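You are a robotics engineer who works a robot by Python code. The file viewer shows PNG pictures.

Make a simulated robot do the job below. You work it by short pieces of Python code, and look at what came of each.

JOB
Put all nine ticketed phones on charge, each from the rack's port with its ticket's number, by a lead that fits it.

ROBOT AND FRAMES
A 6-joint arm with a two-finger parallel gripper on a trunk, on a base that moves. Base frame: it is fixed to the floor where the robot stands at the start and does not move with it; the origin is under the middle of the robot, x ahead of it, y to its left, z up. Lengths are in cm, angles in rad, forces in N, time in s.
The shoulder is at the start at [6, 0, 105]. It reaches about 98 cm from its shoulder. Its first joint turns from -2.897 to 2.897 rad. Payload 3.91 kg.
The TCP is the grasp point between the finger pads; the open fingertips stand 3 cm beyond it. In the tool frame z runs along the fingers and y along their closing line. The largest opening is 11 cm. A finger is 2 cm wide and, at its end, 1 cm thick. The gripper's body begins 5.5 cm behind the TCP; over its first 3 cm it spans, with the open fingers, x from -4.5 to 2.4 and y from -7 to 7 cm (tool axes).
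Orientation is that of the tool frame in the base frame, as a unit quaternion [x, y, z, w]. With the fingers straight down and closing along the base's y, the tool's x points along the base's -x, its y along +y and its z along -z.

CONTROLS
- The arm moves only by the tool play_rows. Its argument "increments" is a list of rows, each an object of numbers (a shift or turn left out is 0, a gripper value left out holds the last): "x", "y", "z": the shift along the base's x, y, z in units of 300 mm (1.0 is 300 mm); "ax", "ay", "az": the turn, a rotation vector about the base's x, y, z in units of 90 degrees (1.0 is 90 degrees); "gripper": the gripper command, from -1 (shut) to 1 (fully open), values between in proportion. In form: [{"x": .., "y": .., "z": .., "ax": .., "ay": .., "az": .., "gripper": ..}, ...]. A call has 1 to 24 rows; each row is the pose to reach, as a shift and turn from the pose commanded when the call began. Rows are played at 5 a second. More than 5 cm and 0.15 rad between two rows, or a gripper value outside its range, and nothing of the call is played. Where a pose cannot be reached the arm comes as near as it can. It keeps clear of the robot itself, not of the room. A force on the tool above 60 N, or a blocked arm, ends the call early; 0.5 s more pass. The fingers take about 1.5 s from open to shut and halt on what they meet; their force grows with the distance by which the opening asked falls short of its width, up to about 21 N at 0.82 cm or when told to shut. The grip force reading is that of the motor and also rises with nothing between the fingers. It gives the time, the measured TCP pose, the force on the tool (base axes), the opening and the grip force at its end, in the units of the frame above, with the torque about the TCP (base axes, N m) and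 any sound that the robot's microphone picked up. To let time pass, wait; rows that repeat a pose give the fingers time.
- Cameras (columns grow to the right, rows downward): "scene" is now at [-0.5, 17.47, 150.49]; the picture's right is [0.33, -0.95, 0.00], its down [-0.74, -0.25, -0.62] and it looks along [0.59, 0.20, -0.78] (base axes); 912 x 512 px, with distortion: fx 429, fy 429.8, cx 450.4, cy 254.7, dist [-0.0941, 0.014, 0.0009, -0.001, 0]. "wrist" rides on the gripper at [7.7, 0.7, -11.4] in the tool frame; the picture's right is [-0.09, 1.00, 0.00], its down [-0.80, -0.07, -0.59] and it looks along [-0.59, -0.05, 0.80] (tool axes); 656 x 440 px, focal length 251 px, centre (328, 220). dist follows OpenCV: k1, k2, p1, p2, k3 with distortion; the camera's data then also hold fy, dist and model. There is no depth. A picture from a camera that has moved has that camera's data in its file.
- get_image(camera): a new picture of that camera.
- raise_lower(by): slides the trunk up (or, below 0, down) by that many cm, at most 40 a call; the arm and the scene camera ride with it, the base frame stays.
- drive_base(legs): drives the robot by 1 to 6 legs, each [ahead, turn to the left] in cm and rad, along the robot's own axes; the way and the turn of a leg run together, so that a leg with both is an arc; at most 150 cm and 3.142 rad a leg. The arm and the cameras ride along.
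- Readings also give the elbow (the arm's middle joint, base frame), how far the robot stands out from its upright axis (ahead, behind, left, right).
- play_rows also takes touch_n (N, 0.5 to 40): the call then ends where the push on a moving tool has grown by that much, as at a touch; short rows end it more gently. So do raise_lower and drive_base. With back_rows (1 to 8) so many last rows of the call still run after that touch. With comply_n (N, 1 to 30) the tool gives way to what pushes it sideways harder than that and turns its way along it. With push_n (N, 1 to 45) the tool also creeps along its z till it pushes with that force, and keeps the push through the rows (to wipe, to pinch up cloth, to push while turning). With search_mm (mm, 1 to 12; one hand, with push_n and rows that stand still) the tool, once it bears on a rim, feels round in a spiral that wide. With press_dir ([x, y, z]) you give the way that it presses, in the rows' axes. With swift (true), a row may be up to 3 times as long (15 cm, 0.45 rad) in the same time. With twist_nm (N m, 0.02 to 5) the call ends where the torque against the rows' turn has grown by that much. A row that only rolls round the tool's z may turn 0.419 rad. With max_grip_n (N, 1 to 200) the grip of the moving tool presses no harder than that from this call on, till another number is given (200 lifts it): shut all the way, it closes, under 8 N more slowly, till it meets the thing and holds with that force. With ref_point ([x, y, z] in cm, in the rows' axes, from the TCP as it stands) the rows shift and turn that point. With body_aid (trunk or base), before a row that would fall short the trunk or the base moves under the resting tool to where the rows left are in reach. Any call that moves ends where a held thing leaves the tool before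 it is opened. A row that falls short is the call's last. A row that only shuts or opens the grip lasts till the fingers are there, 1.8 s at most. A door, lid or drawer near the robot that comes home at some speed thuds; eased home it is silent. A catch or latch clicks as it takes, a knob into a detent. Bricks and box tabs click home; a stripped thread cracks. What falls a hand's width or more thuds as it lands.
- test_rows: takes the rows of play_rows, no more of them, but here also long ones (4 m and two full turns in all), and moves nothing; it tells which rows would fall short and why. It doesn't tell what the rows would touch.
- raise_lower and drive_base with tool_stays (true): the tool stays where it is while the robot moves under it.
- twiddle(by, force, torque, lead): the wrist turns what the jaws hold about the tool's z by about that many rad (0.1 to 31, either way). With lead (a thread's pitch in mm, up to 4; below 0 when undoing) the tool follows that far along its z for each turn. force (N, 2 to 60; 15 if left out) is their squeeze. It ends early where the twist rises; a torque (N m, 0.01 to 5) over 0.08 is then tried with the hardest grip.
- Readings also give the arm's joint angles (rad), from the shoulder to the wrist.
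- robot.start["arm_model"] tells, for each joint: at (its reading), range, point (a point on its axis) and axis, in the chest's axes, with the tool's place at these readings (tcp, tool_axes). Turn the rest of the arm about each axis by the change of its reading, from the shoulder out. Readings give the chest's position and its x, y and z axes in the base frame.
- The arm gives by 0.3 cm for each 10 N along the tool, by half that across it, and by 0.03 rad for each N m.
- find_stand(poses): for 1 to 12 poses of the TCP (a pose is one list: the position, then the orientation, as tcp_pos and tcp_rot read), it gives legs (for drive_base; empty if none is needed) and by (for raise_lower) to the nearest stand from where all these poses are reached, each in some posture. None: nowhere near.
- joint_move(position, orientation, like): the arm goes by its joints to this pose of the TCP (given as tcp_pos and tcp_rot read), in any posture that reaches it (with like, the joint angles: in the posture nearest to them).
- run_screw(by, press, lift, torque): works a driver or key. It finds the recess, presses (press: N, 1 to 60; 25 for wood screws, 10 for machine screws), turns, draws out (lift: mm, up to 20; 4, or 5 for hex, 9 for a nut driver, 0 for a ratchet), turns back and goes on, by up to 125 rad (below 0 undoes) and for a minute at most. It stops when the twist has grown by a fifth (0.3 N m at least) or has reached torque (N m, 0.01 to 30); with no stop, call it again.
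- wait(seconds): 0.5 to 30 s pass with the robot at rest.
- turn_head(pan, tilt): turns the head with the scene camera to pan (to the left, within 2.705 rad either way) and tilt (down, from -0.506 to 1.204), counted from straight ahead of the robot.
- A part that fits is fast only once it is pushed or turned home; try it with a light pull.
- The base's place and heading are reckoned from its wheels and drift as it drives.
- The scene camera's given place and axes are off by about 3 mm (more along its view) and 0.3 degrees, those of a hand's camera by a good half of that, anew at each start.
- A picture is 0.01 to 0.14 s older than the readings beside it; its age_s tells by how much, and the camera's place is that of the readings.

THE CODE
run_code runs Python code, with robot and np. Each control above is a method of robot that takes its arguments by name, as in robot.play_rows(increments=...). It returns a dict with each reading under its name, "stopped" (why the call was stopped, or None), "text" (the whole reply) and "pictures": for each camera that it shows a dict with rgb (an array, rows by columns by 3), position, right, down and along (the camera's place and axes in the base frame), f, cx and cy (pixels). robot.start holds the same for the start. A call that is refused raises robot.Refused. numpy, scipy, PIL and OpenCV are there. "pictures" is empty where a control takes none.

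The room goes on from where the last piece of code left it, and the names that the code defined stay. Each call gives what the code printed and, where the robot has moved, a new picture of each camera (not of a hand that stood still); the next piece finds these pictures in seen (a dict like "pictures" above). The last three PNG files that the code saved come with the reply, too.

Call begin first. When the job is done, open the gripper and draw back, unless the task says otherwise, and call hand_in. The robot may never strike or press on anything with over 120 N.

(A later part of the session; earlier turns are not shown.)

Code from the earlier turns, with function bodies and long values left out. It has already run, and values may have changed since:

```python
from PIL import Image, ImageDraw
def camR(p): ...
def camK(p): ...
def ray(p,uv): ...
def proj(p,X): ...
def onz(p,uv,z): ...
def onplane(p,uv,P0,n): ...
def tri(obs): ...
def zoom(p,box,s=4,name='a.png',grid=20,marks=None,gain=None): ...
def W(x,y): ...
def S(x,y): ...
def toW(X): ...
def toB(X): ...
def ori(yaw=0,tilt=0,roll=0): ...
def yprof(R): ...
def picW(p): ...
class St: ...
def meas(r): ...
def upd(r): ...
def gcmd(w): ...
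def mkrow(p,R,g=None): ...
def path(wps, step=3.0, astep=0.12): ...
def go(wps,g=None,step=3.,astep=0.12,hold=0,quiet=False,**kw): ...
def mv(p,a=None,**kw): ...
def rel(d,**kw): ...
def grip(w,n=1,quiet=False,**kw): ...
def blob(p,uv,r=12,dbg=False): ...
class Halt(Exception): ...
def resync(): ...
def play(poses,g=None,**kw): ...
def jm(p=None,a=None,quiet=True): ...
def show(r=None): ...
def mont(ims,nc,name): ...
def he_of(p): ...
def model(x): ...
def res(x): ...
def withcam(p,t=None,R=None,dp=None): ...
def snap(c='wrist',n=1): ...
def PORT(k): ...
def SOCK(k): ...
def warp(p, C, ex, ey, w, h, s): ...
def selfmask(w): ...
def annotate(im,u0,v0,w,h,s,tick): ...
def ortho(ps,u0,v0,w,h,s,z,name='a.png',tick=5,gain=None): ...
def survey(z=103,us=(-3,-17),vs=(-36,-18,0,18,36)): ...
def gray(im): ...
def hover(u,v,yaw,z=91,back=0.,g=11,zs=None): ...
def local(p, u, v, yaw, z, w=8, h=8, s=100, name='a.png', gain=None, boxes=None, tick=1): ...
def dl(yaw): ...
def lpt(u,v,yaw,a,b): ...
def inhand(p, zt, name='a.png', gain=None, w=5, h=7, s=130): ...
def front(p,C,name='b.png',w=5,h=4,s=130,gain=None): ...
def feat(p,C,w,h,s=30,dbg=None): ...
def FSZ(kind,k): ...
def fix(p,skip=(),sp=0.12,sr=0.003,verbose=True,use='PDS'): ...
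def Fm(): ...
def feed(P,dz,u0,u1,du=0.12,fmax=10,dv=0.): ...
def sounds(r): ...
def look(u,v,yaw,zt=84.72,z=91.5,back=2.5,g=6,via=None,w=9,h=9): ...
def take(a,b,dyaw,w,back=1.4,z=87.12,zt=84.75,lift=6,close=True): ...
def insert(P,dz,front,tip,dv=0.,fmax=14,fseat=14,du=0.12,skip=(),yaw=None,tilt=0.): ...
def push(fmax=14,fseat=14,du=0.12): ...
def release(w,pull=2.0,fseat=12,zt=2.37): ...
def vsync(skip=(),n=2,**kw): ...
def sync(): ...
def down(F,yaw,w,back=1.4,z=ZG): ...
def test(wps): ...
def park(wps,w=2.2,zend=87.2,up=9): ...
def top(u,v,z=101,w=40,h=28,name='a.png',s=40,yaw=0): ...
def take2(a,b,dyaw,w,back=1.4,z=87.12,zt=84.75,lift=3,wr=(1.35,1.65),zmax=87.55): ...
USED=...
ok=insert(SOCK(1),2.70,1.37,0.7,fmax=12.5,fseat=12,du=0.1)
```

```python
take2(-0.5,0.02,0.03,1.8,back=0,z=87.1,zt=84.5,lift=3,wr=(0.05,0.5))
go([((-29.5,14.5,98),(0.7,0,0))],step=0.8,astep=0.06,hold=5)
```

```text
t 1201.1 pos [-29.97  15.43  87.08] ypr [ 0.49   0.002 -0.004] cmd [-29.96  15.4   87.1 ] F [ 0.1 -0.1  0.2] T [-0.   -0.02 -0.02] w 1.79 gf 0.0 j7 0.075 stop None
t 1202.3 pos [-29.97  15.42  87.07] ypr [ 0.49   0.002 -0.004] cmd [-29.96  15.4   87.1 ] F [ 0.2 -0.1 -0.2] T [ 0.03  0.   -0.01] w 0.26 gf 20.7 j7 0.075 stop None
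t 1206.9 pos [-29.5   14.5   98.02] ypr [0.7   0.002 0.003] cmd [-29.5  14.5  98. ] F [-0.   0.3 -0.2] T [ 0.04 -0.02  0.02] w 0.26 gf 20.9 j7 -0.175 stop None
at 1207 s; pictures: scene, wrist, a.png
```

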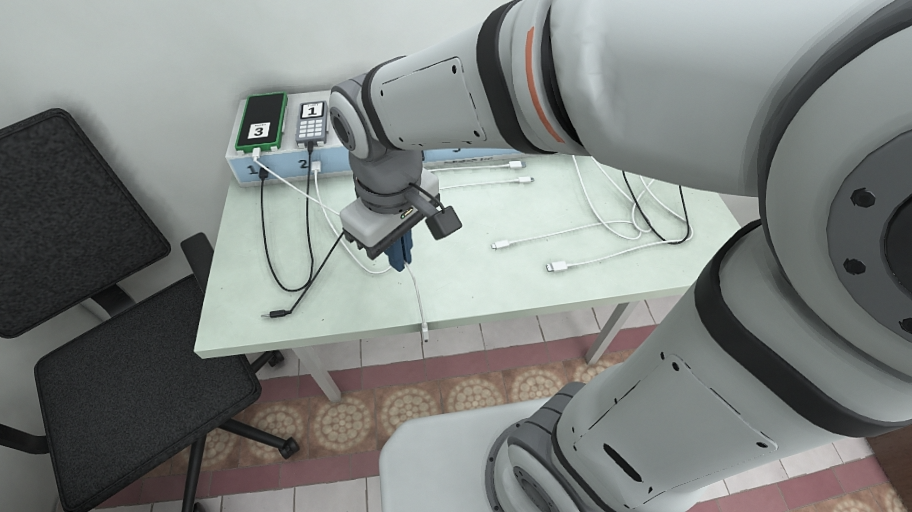

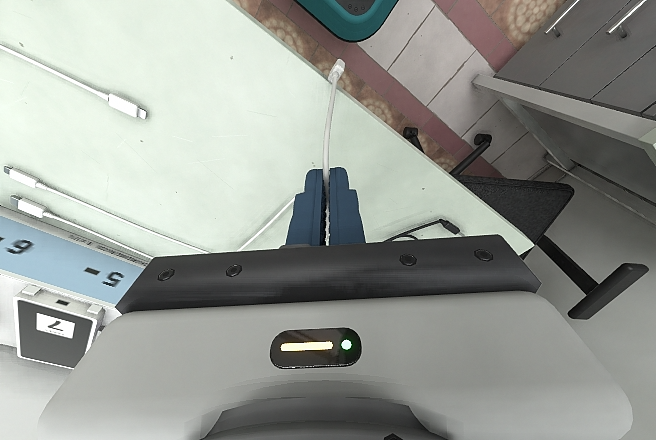

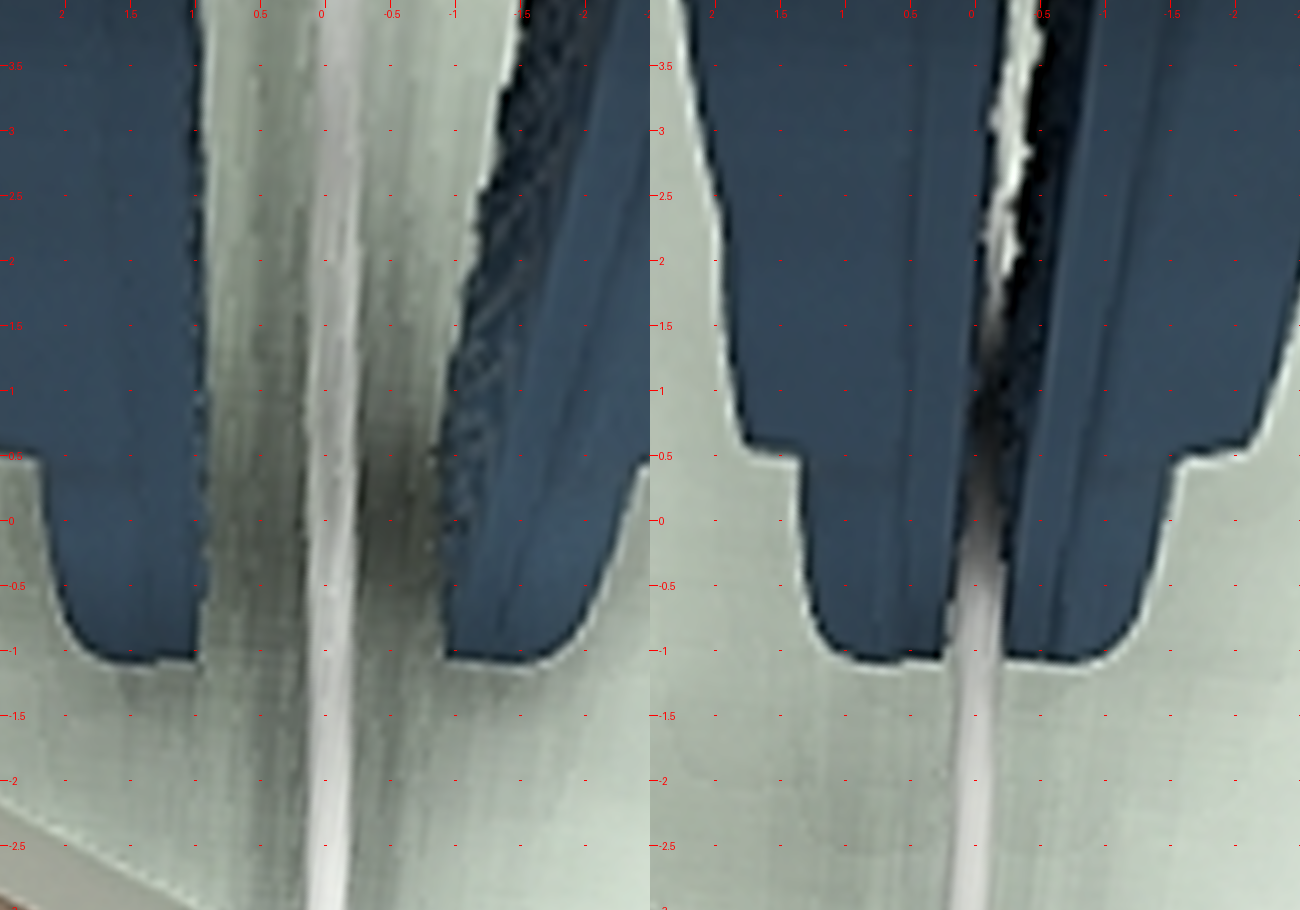

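```python
go([((-29,14.5,102),(0.8,0,0)),((-22,14,102),(1.8,0,0))],step=0.7,astep=0.06,hold=8)
p=snap('scene',n=2); Image.fromarray(p['rgb']).crop((280,130,560,330)).resize((1120,800),Image.BICUBIC).save('a.png')
q=snap(n=2); Image.fromarray(q['rgb']).crop((228,0,428,200)).resize((900,900),Image.BICUBIC).save('b.png')
```

```text
t 1213.5 pos [-22.12  14.   101.9 ] ypr [ 1.796 -0.002 -0.005] cmd [-22.  14. 102.] F [-0.   0.1 -0.2] T [-0.01 -0.03 -0.03] w 0.26 gf 21.6 j7 -1.381 stop None
at 1214 s; pictures: scene, wrist, a.png, b.png
```

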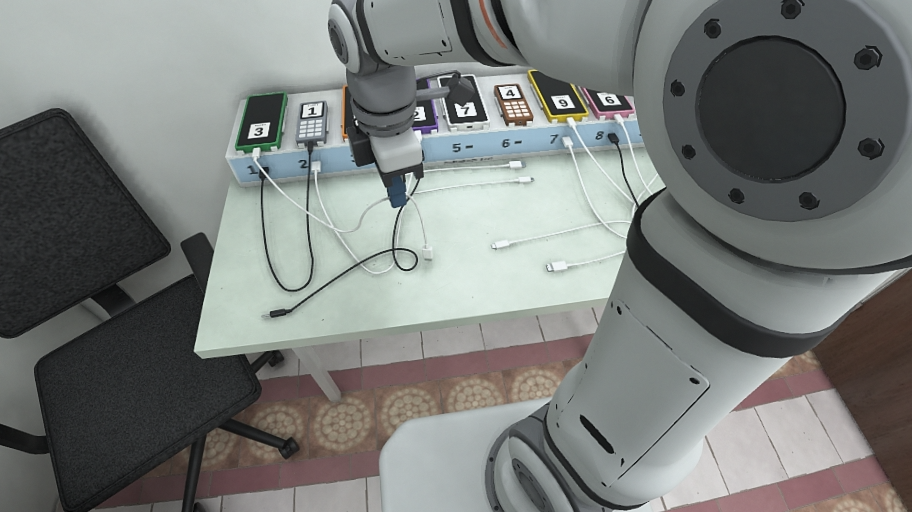

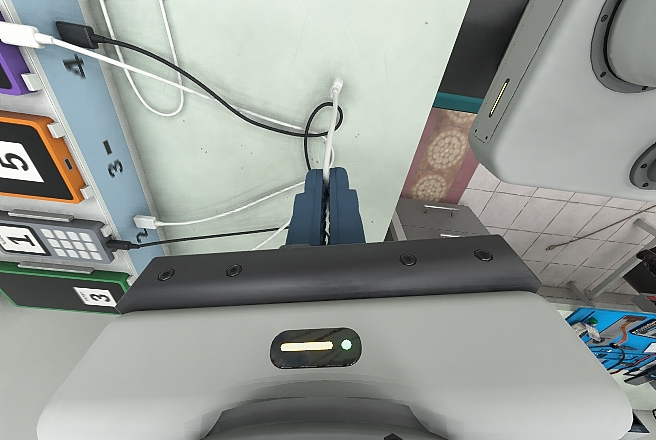

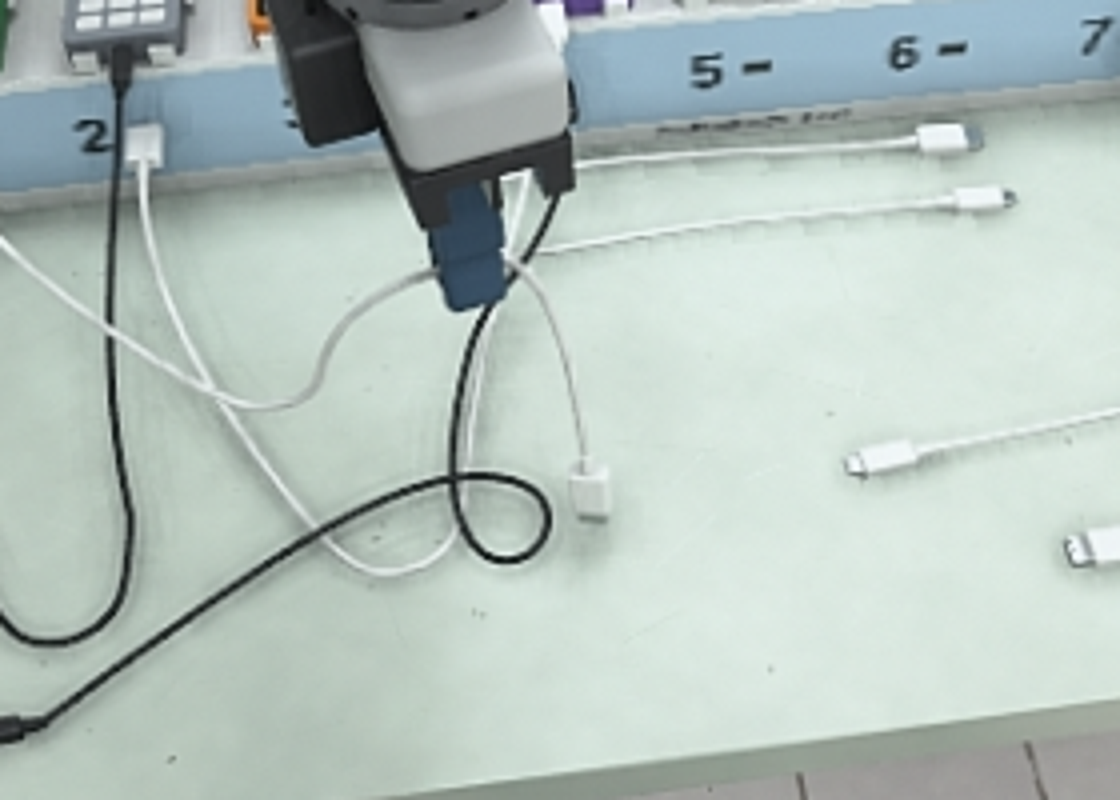

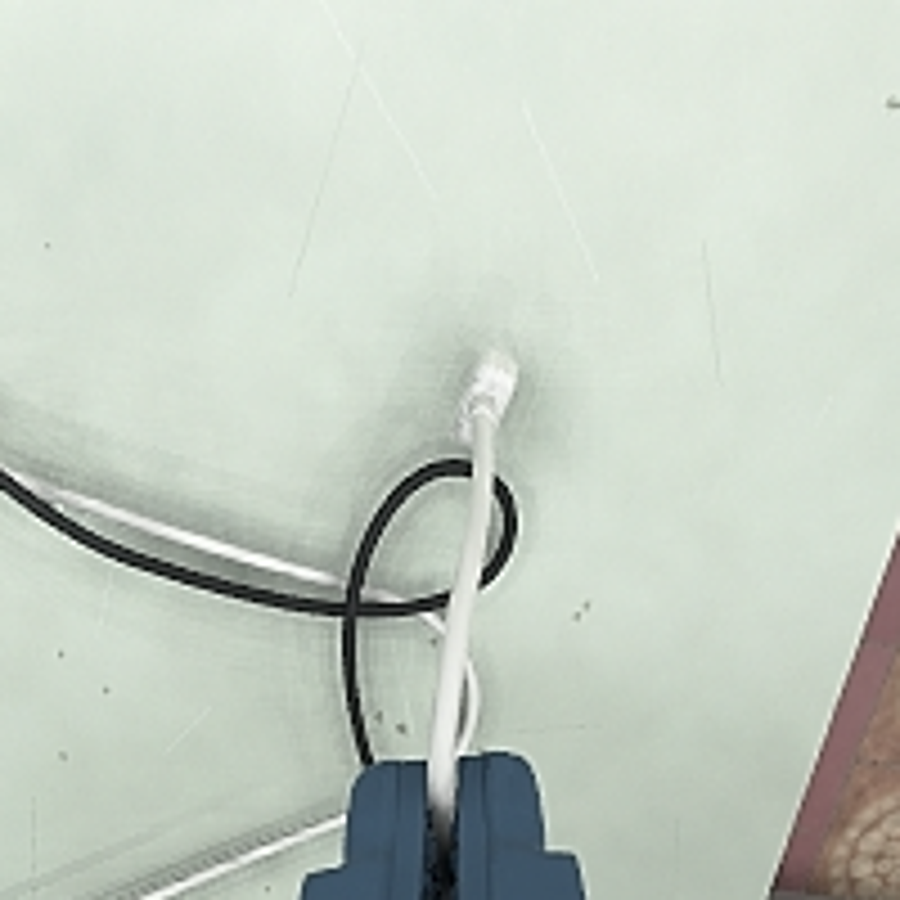

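```python
go([((-13,7,102),(1.9,0,0))],step=0.6,astep=0.06,hold=6,quiet=True)
ims=[]
def sc(box=(340,130,560,310)):
    p=snap('scene'); return Image.fromarray(p['rgb']).crop(box).resize((660,540),Image.BICUBIC)
ims.append(sc())
go([((-13,7,99.3),(1.9,0,0))],step=0.4,hold=3,quiet=True); ims.append(sc())
go([((-17.5,8.3,96.5),(2.0,0,0))],step=0.4,astep=0.05,hold=3,quiet=True); ims.append(sc())
go([((-21,10,93),(2.2,0,0))],step=0.4,astep=0.05,hold=3); ims.append(sc())
mont(ims,2,'a.png')
```

```text
t 1228.3 pos [-20.84  10.    92.98] ypr [2.198 0.002 0.   ] cmd [-21.  10.  93.] F [-0.1  0.1  0.2] T [ 0.02 -0.06 -0.01] w 0.26 gf 20.8 j7 -1.895 stop None
at 1228 s; pictures: scene, wrist, a.png
```

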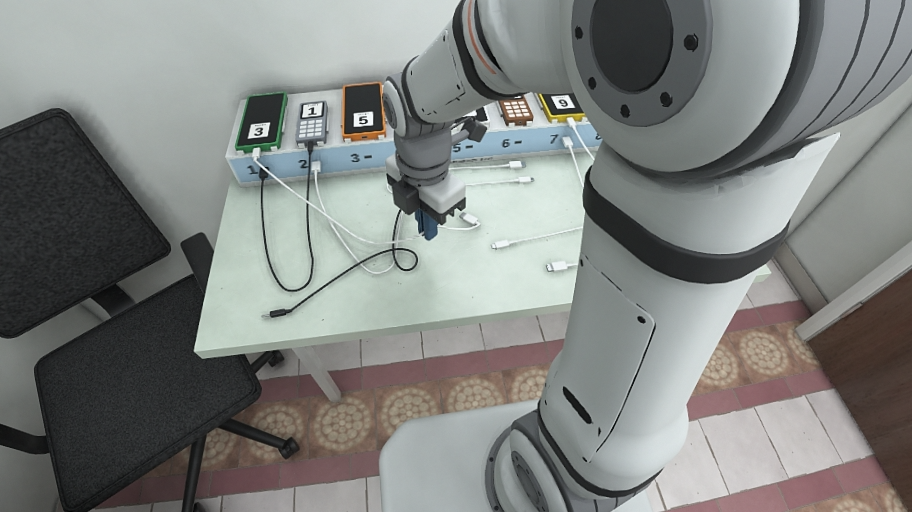

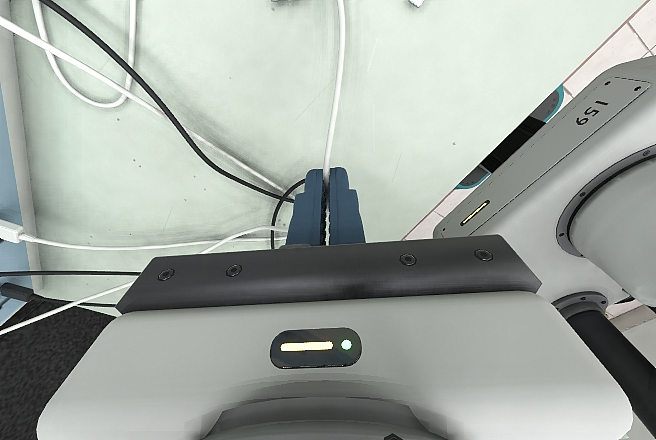

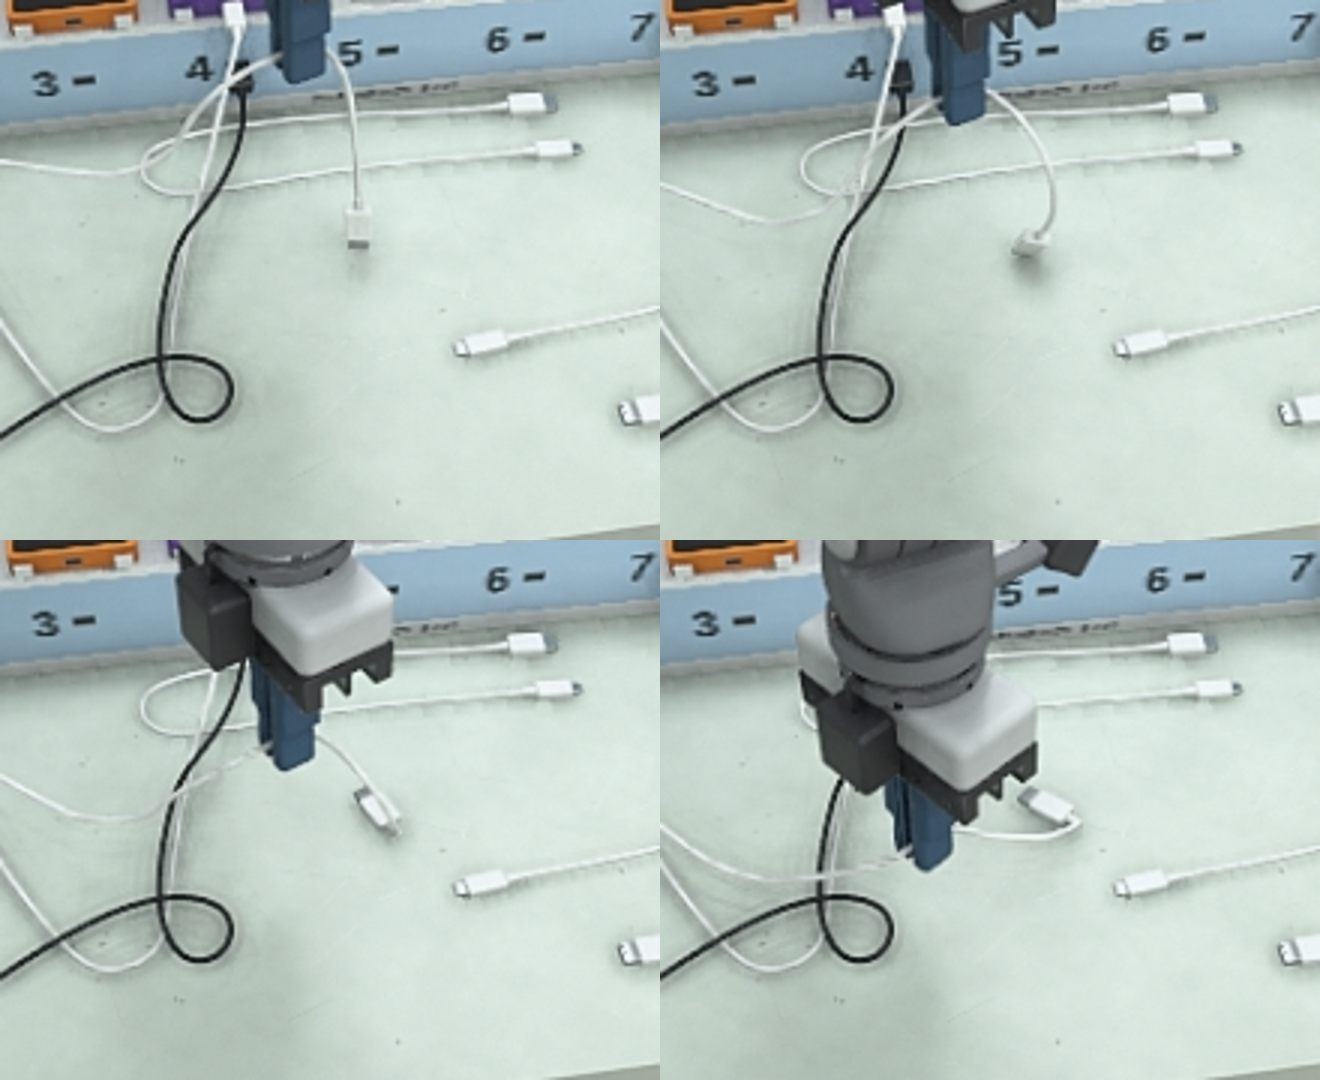

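```python
go([((-24.5,11.5,90),(2.1,0,0)),((-25,11.5,88),(2.0,0,0))],step=0.4,astep=0.05,hold=3)
grip(1.4,n=4,quiet=True); rel((0,0,8),step=1,quiet=True)
top(-17,6,z=103,w=40,h=30,s=36)
```

```text
t 1232.8 pos [-25.08  11.64  88.09] ypr [ 2.002 -0.004  0.001] cmd [-25.   11.5  88. ] F [-0.2 -0.   0. ] T [-0.02  0.02  0.  ] w 0.26 gf 20.7 j7 -1.613 stop None
at 1241 s; pictures: scene, wrist, a.png
```

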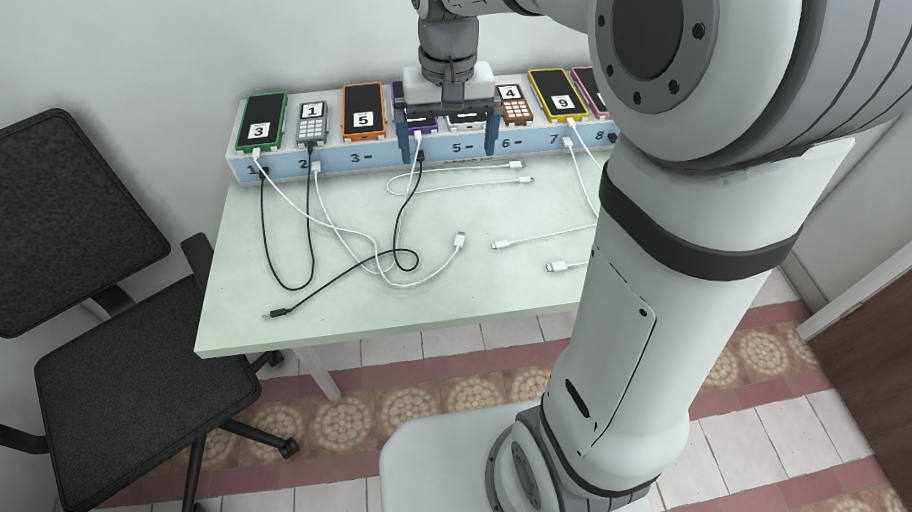

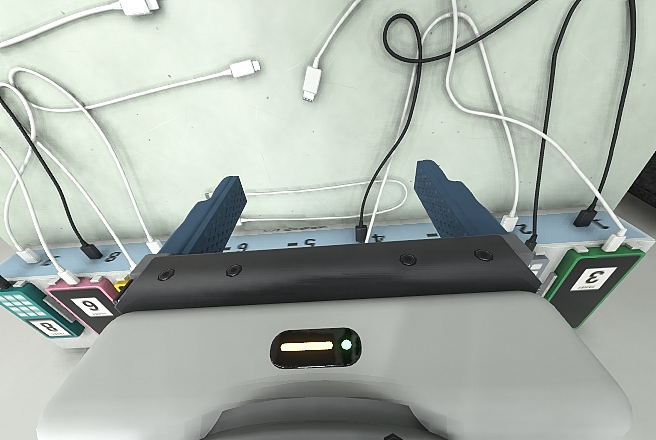

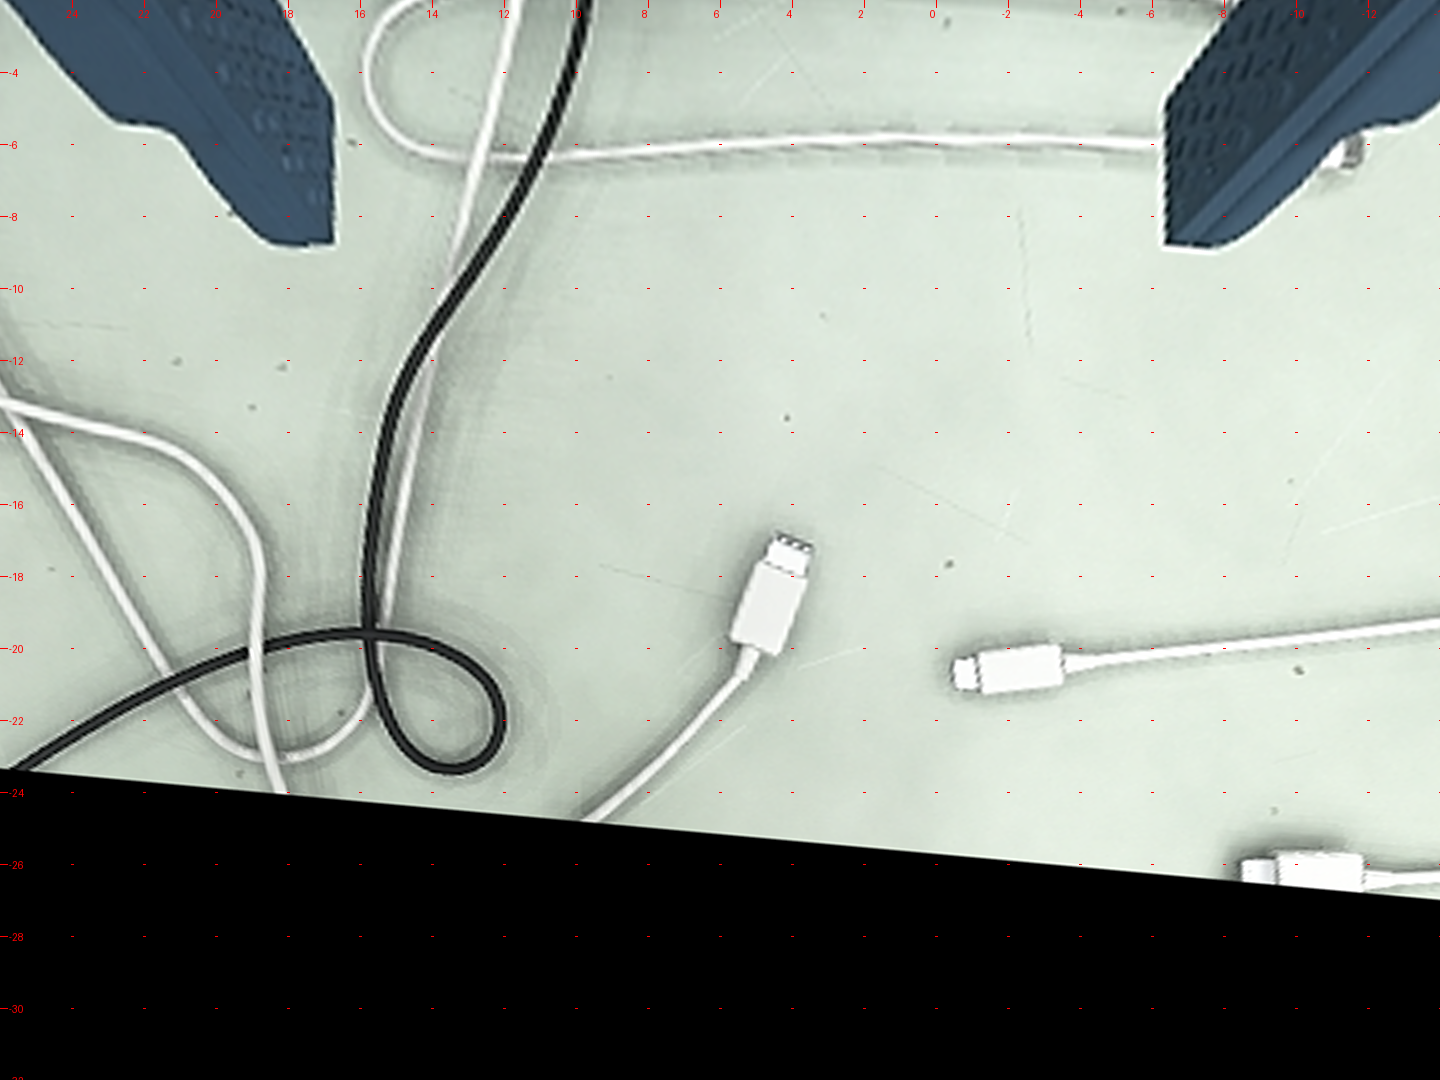

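```python
look(-18.8,4.6,-0.35,zt=84.72)
```

```text
at 1244 s; pictures: scene, wrist, a.png
```

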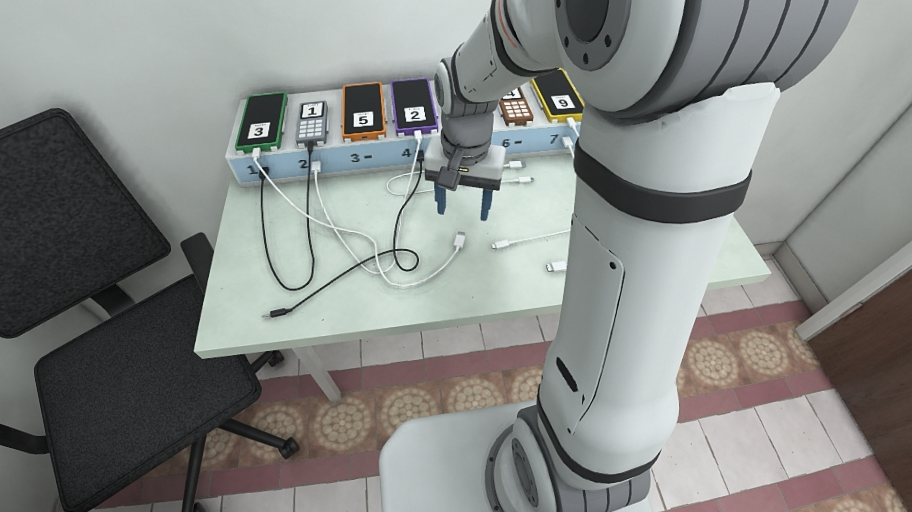

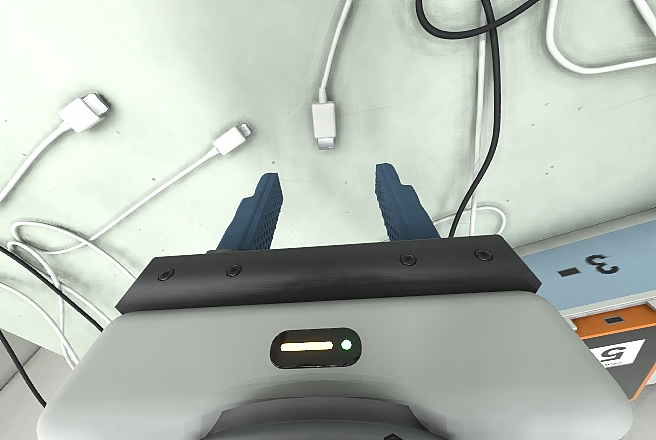

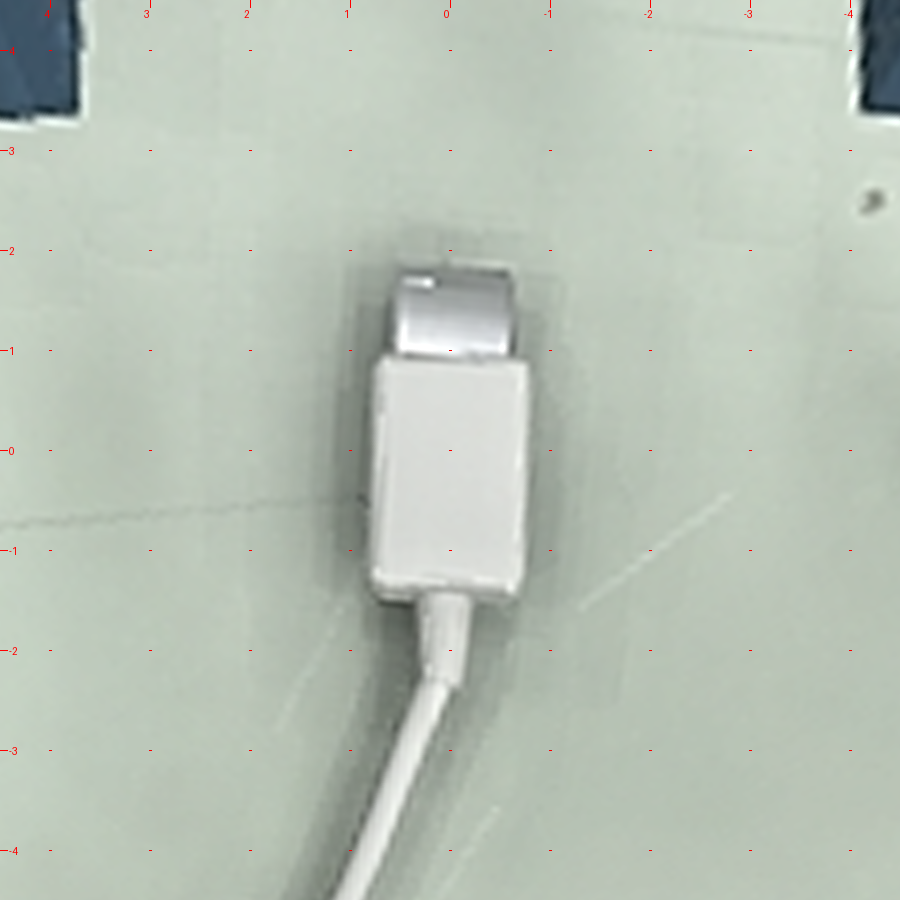

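```python
take2(0.92,-0.03,-0.03,2.8,back=1.4,z=87.1,zt=84.75,lift=4)
go([((-16,7,99),(-0.2,0,0)),((-10,18,99),(0,0,0)),((-4.3,18.8,92),(0,0,0))],step=1.0,astep=0.08,hold=3)
```

```text
t 1248.3 pos [-19.19   4.86  87.1 ] ypr [-0.379 -0.004  0.   ] cmd [-19.25   4.78  87.1 ] F [ 0.1 -0.3 -0.1] T [0. 0. 0.] w 2.81 gf 0.1 j7 0.529 stop None
t 1249.6 pos [-19.17   4.86  87.08] ypr [-0.379 -0.004  0.   ] cmd [-19.25   4.78  87.1 ] F [-0.7 -0.4  0.5] T [ 0.   -0.01 -0.02] w 1.52 gf 20.6 j7 0.529 stop None
t 1258.6 pos [-4.25 18.75 91.82] ypr [-0.002 -0.     0.   ] cmd [-4.3 18.8 92. ] F [-0.   0.1 -0. ] T [-0.03  0.02  0.  ] w 1.52 gf 21.1 j7 0.367 stop None
at 1259 s; pictures: scene, wrist, a.png
```

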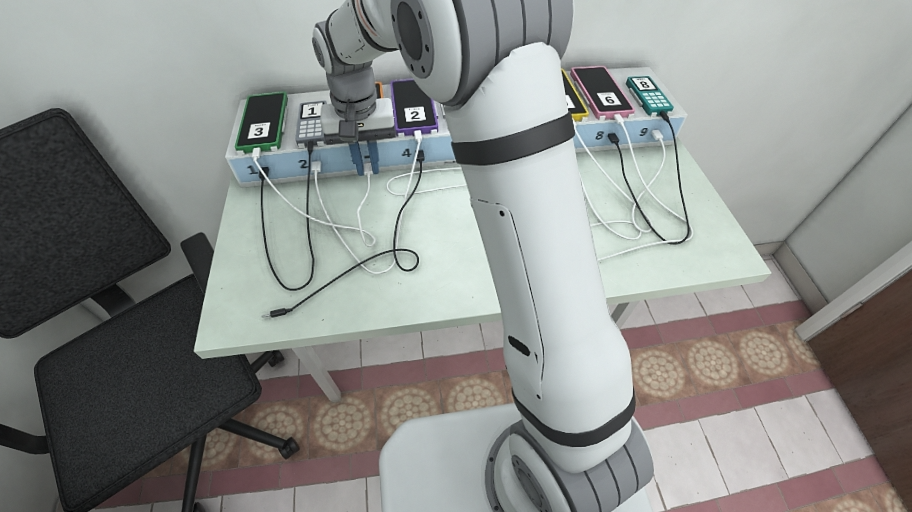

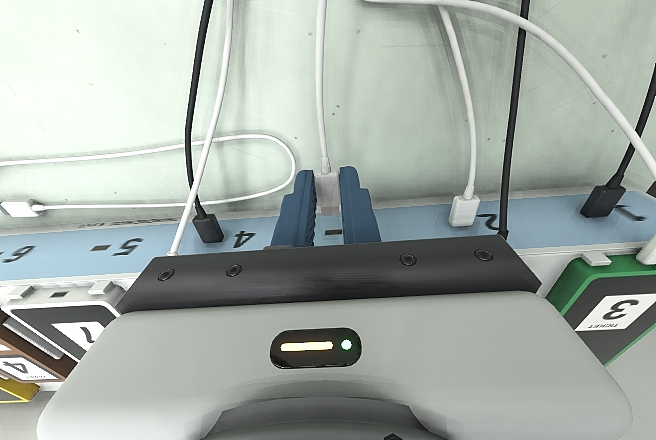

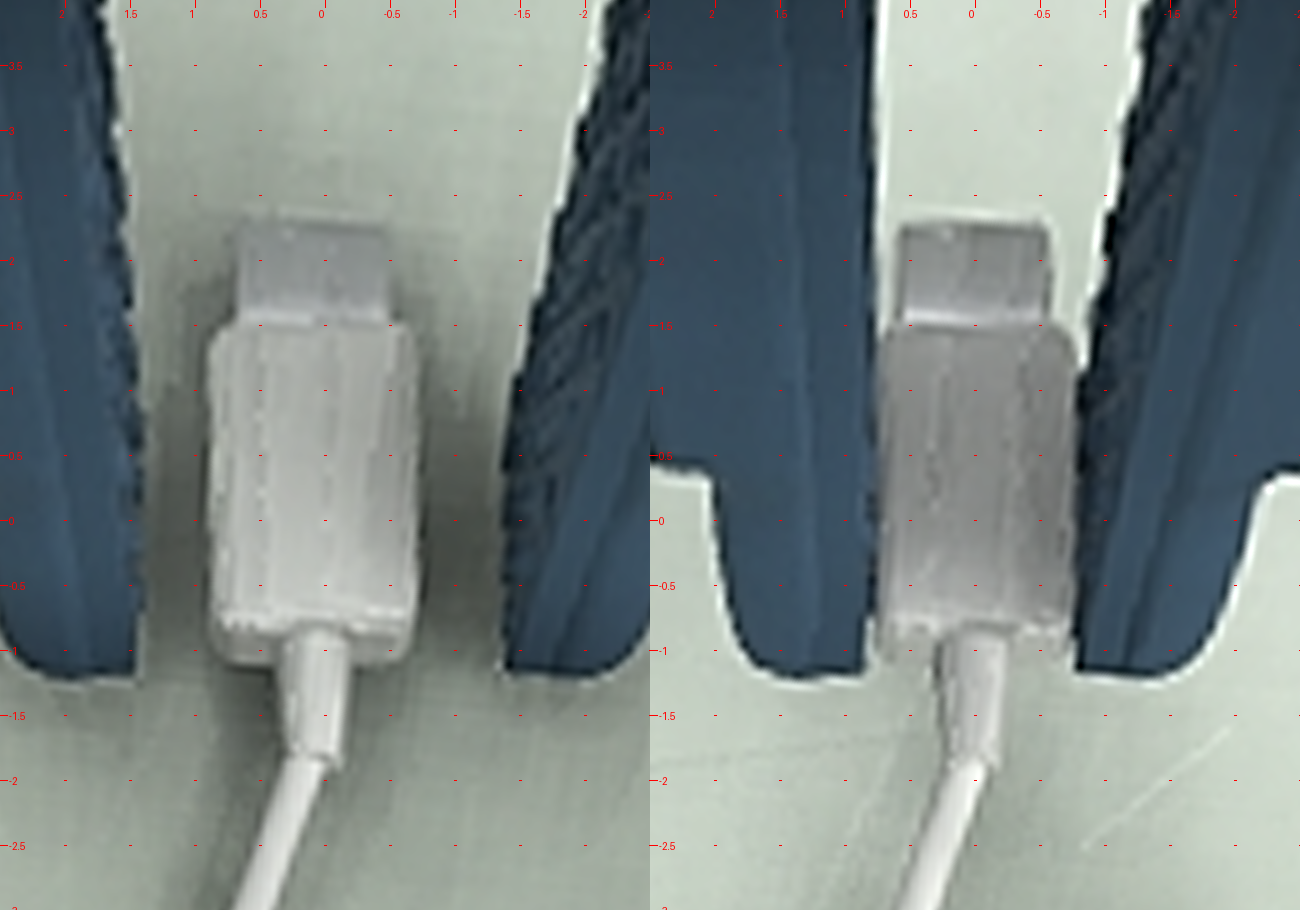

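```python
ok=insert(PORT(3),2.65,1.48,0.95,fseat=13)
print(ok)
```

```text
fix [-0.025 -0.002 -0.042] [-0.001  0.     0.001] P3(-0.0,-0.1) D4(0.0,0.1)
fix [-0.008 -0.057  0.014] [-0.001 -0.     0.002] P3(0.0,-0.0) D4(-0.1,-0.0) P5(0.6,0.0) D5(-0.5,0.0)
gap 1.08 meas 1.06 F [-0.2  0.3  0.1] dv 0.00 dz 2.65 w 1.52
gap 0.96 meas 1.00 F [-0.1  0.   0.3] dv 0.00 dz 2.65 w 1.52
gap 0.84 meas 0.79 F [-1.   0.1  0.6] dv 0.00 dz 2.65 w 1.52
gap 0.72 meas 0.79 F [-2.6  0.4 -0.5] dv 0.00 dz 2.65 w 1.52
gap 0.60 meas 0.76 F [-2.9  0.2  0.2] dv 0.00 dz 2.65 w 1.52
gap 0.48 meas 0.68 F [-5.8 -1.5  0.1] dv 0.00 dz 2.65 w 1.52
gap 0.36 meas 0.50 F [-6.7  0.5 -0.4] dv -0.02 dz 2.65 w 1.52
gap 0.24 meas 0.46 F [-8.6  0.9 -0. ] dv -0.02 dz 2.65 w 1.52
gap 0.12 meas 0.40 F [-10.2  -0.6  -0.1] dv -0.01 dz 2.65 w 1.52
gap -0.00 meas 0.09 F [-9.6 -0.4  0.4] dv -0.01 dz 2.65 w 1.52
gap -0.12 meas 0.07 F [-9.2 -0.8  0.1] dv -0.01 dz 2.65 w 1.52 heard: snap
gap -0.24 meas 0.01 F [-9.4 -0.9  0.6] dv -0.02 dz 2.65 w 1.52
gap -0.36 meas -0.02 F [-11.7  -0.8   0.5] dv -0.03 dz 2.65 w 1.52
gap -0.48 meas -0.03 F [-14.6  -0.6   0.6] dv -0.04 dz 2.65 w 1.52
True
at 1274 s; pictures: scene, wrist
```

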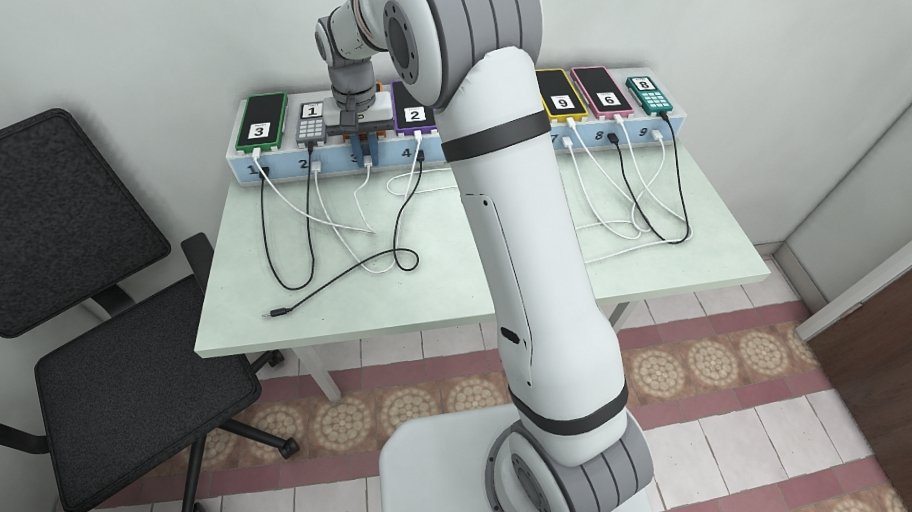

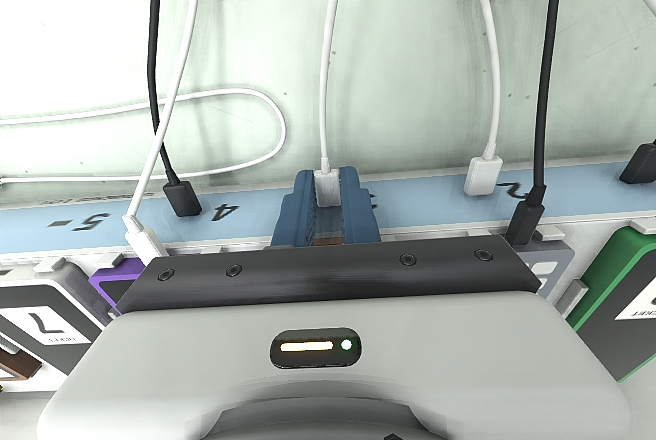

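```python
release(2.7); USED.append(('P',3))
mv((-9,5,104),quiet=True); sync()
look(-7.6,-10.2,-1.62,zt=84.63,back=2.0,g=7,w=14,h=10,via=[((-8,-8,103),(-1.62,0,0))])
```

```text
pull test held: True -0.33/-0.02/-11.7 -0.18/0.00/-6.5 -0.03/0.00/-4.0 0.02/0.01/-1.3 0.07/0.01/-0.4 0.12/0.02/2.4 0.02/0.01/-0.1 -0.08/0.00/-3.5 -0.18/0.00/-5.7 -0.28/-0.01/-7.9 -0.38/-0.01/-10.8 -0.48/-0.03/-13.6 -0.36/-0.02/-10.9 -0.24/-0.01/-8.5 -0.12/-0.01/-5.3 -0.06/-0.01/-3.3 -0.00/0.01/-0.6
t 1292.5 pos [ -2.36  18.95 102.9 ] ypr [-0.002 -0.002  0.001] cmd [ -2.27  18.77 103.  ] F [-0.   0.1  0.2] T [-0.01 -0.03  0.03] w 2.72 gf 0.1 j7 0.356 stop None
at 1300 s; pictures: scene, wrist, b.png, a.png
```

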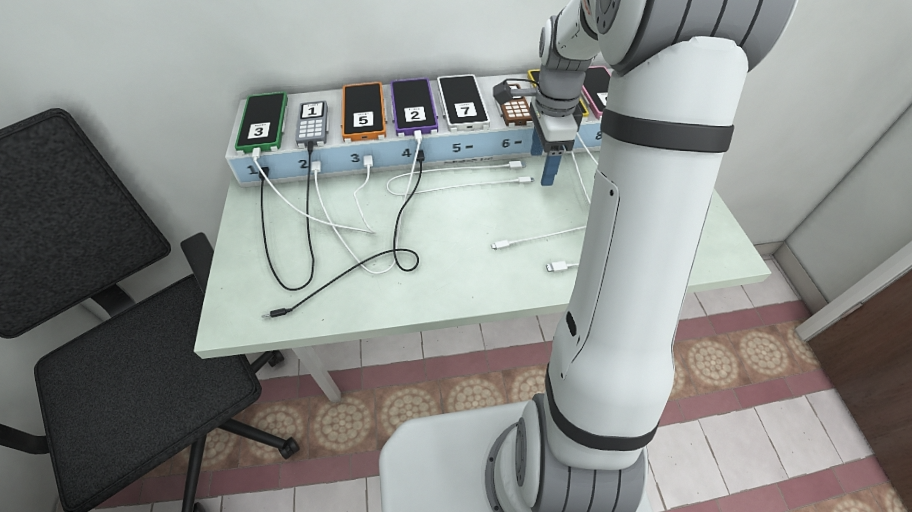

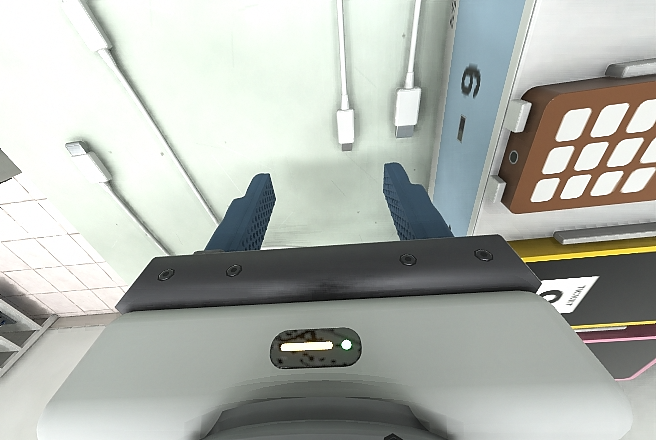

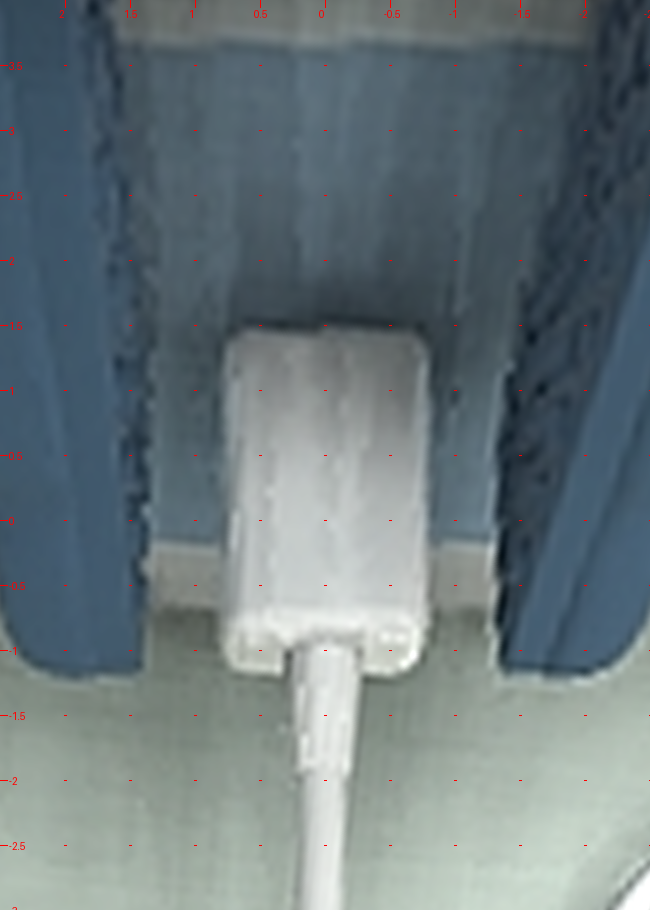

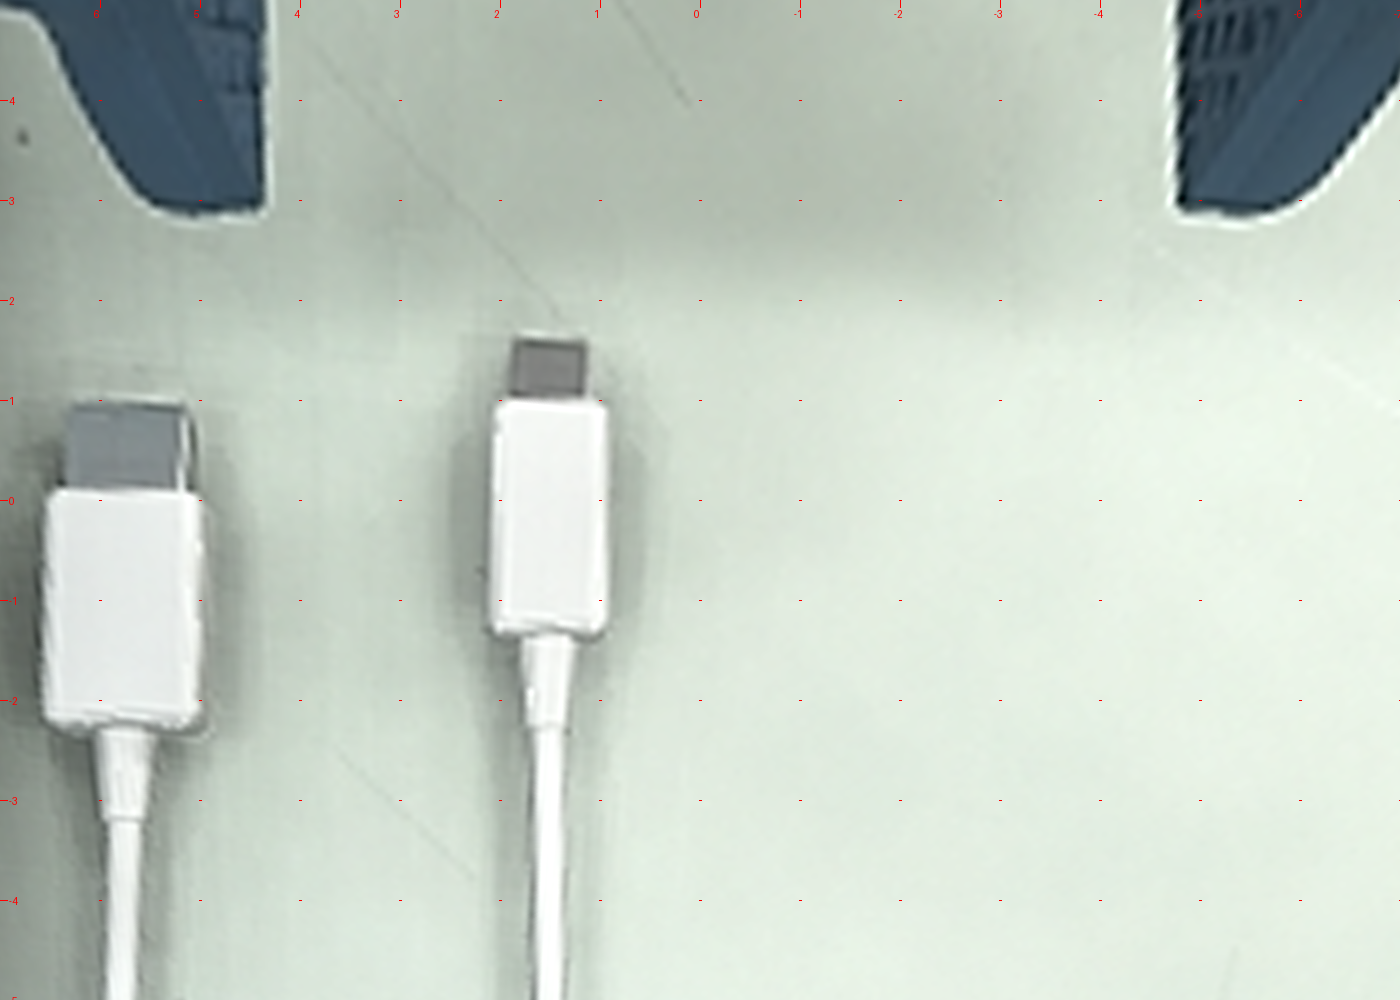

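```python
take2(1.0,0.25,-0.01,4.7,back=1.3,z=87.1,zt=84.63,lift=1.5,wr=(1.0,1.25))
park([((-11,-11.5,88.6),(-1.75,0,0)),((-14.5,-13.5,88.4),(-1.95,0,0))],w=2.2,zend=87.15,up=9)
top(-8,-5,z=101,w=36,h=22,s=40,name='b.png')
```

```text
t 1304.3 pos [ -7.25 -10.01  87.14] ypr [-1.632 -0.003 -0.002] cmd [-7.32 -9.91 87.1 ] F [-0.3  0.2  0.1] T [ 0.    0.02 -0.02] w 4.68 gf 0.1 j7 1.447 stop None
t 1305.7 pos [-7.31 -9.99 87.09] ypr [-1.632 -0.003 -0.002] cmd [-7.32 -9.91 87.1 ] F [ 0.2  0.  -0. ] T [-0.03 -0.   -0.01] w 1.14 gf 21.0 j7 1.447 stop None
t 1310.3 pos [-14.42 -13.47  87.04] ypr [-1.953  0.     0.003] cmd [-14.5  -13.5   87.15] F [ 0.2 -0.1  0.1] T [-0.03  0.01 -0.01] w 1.14 gf 21.2 j7 1.665 stop None
at 1318 s; pictures: scene, wrist, a.png, b.png
```

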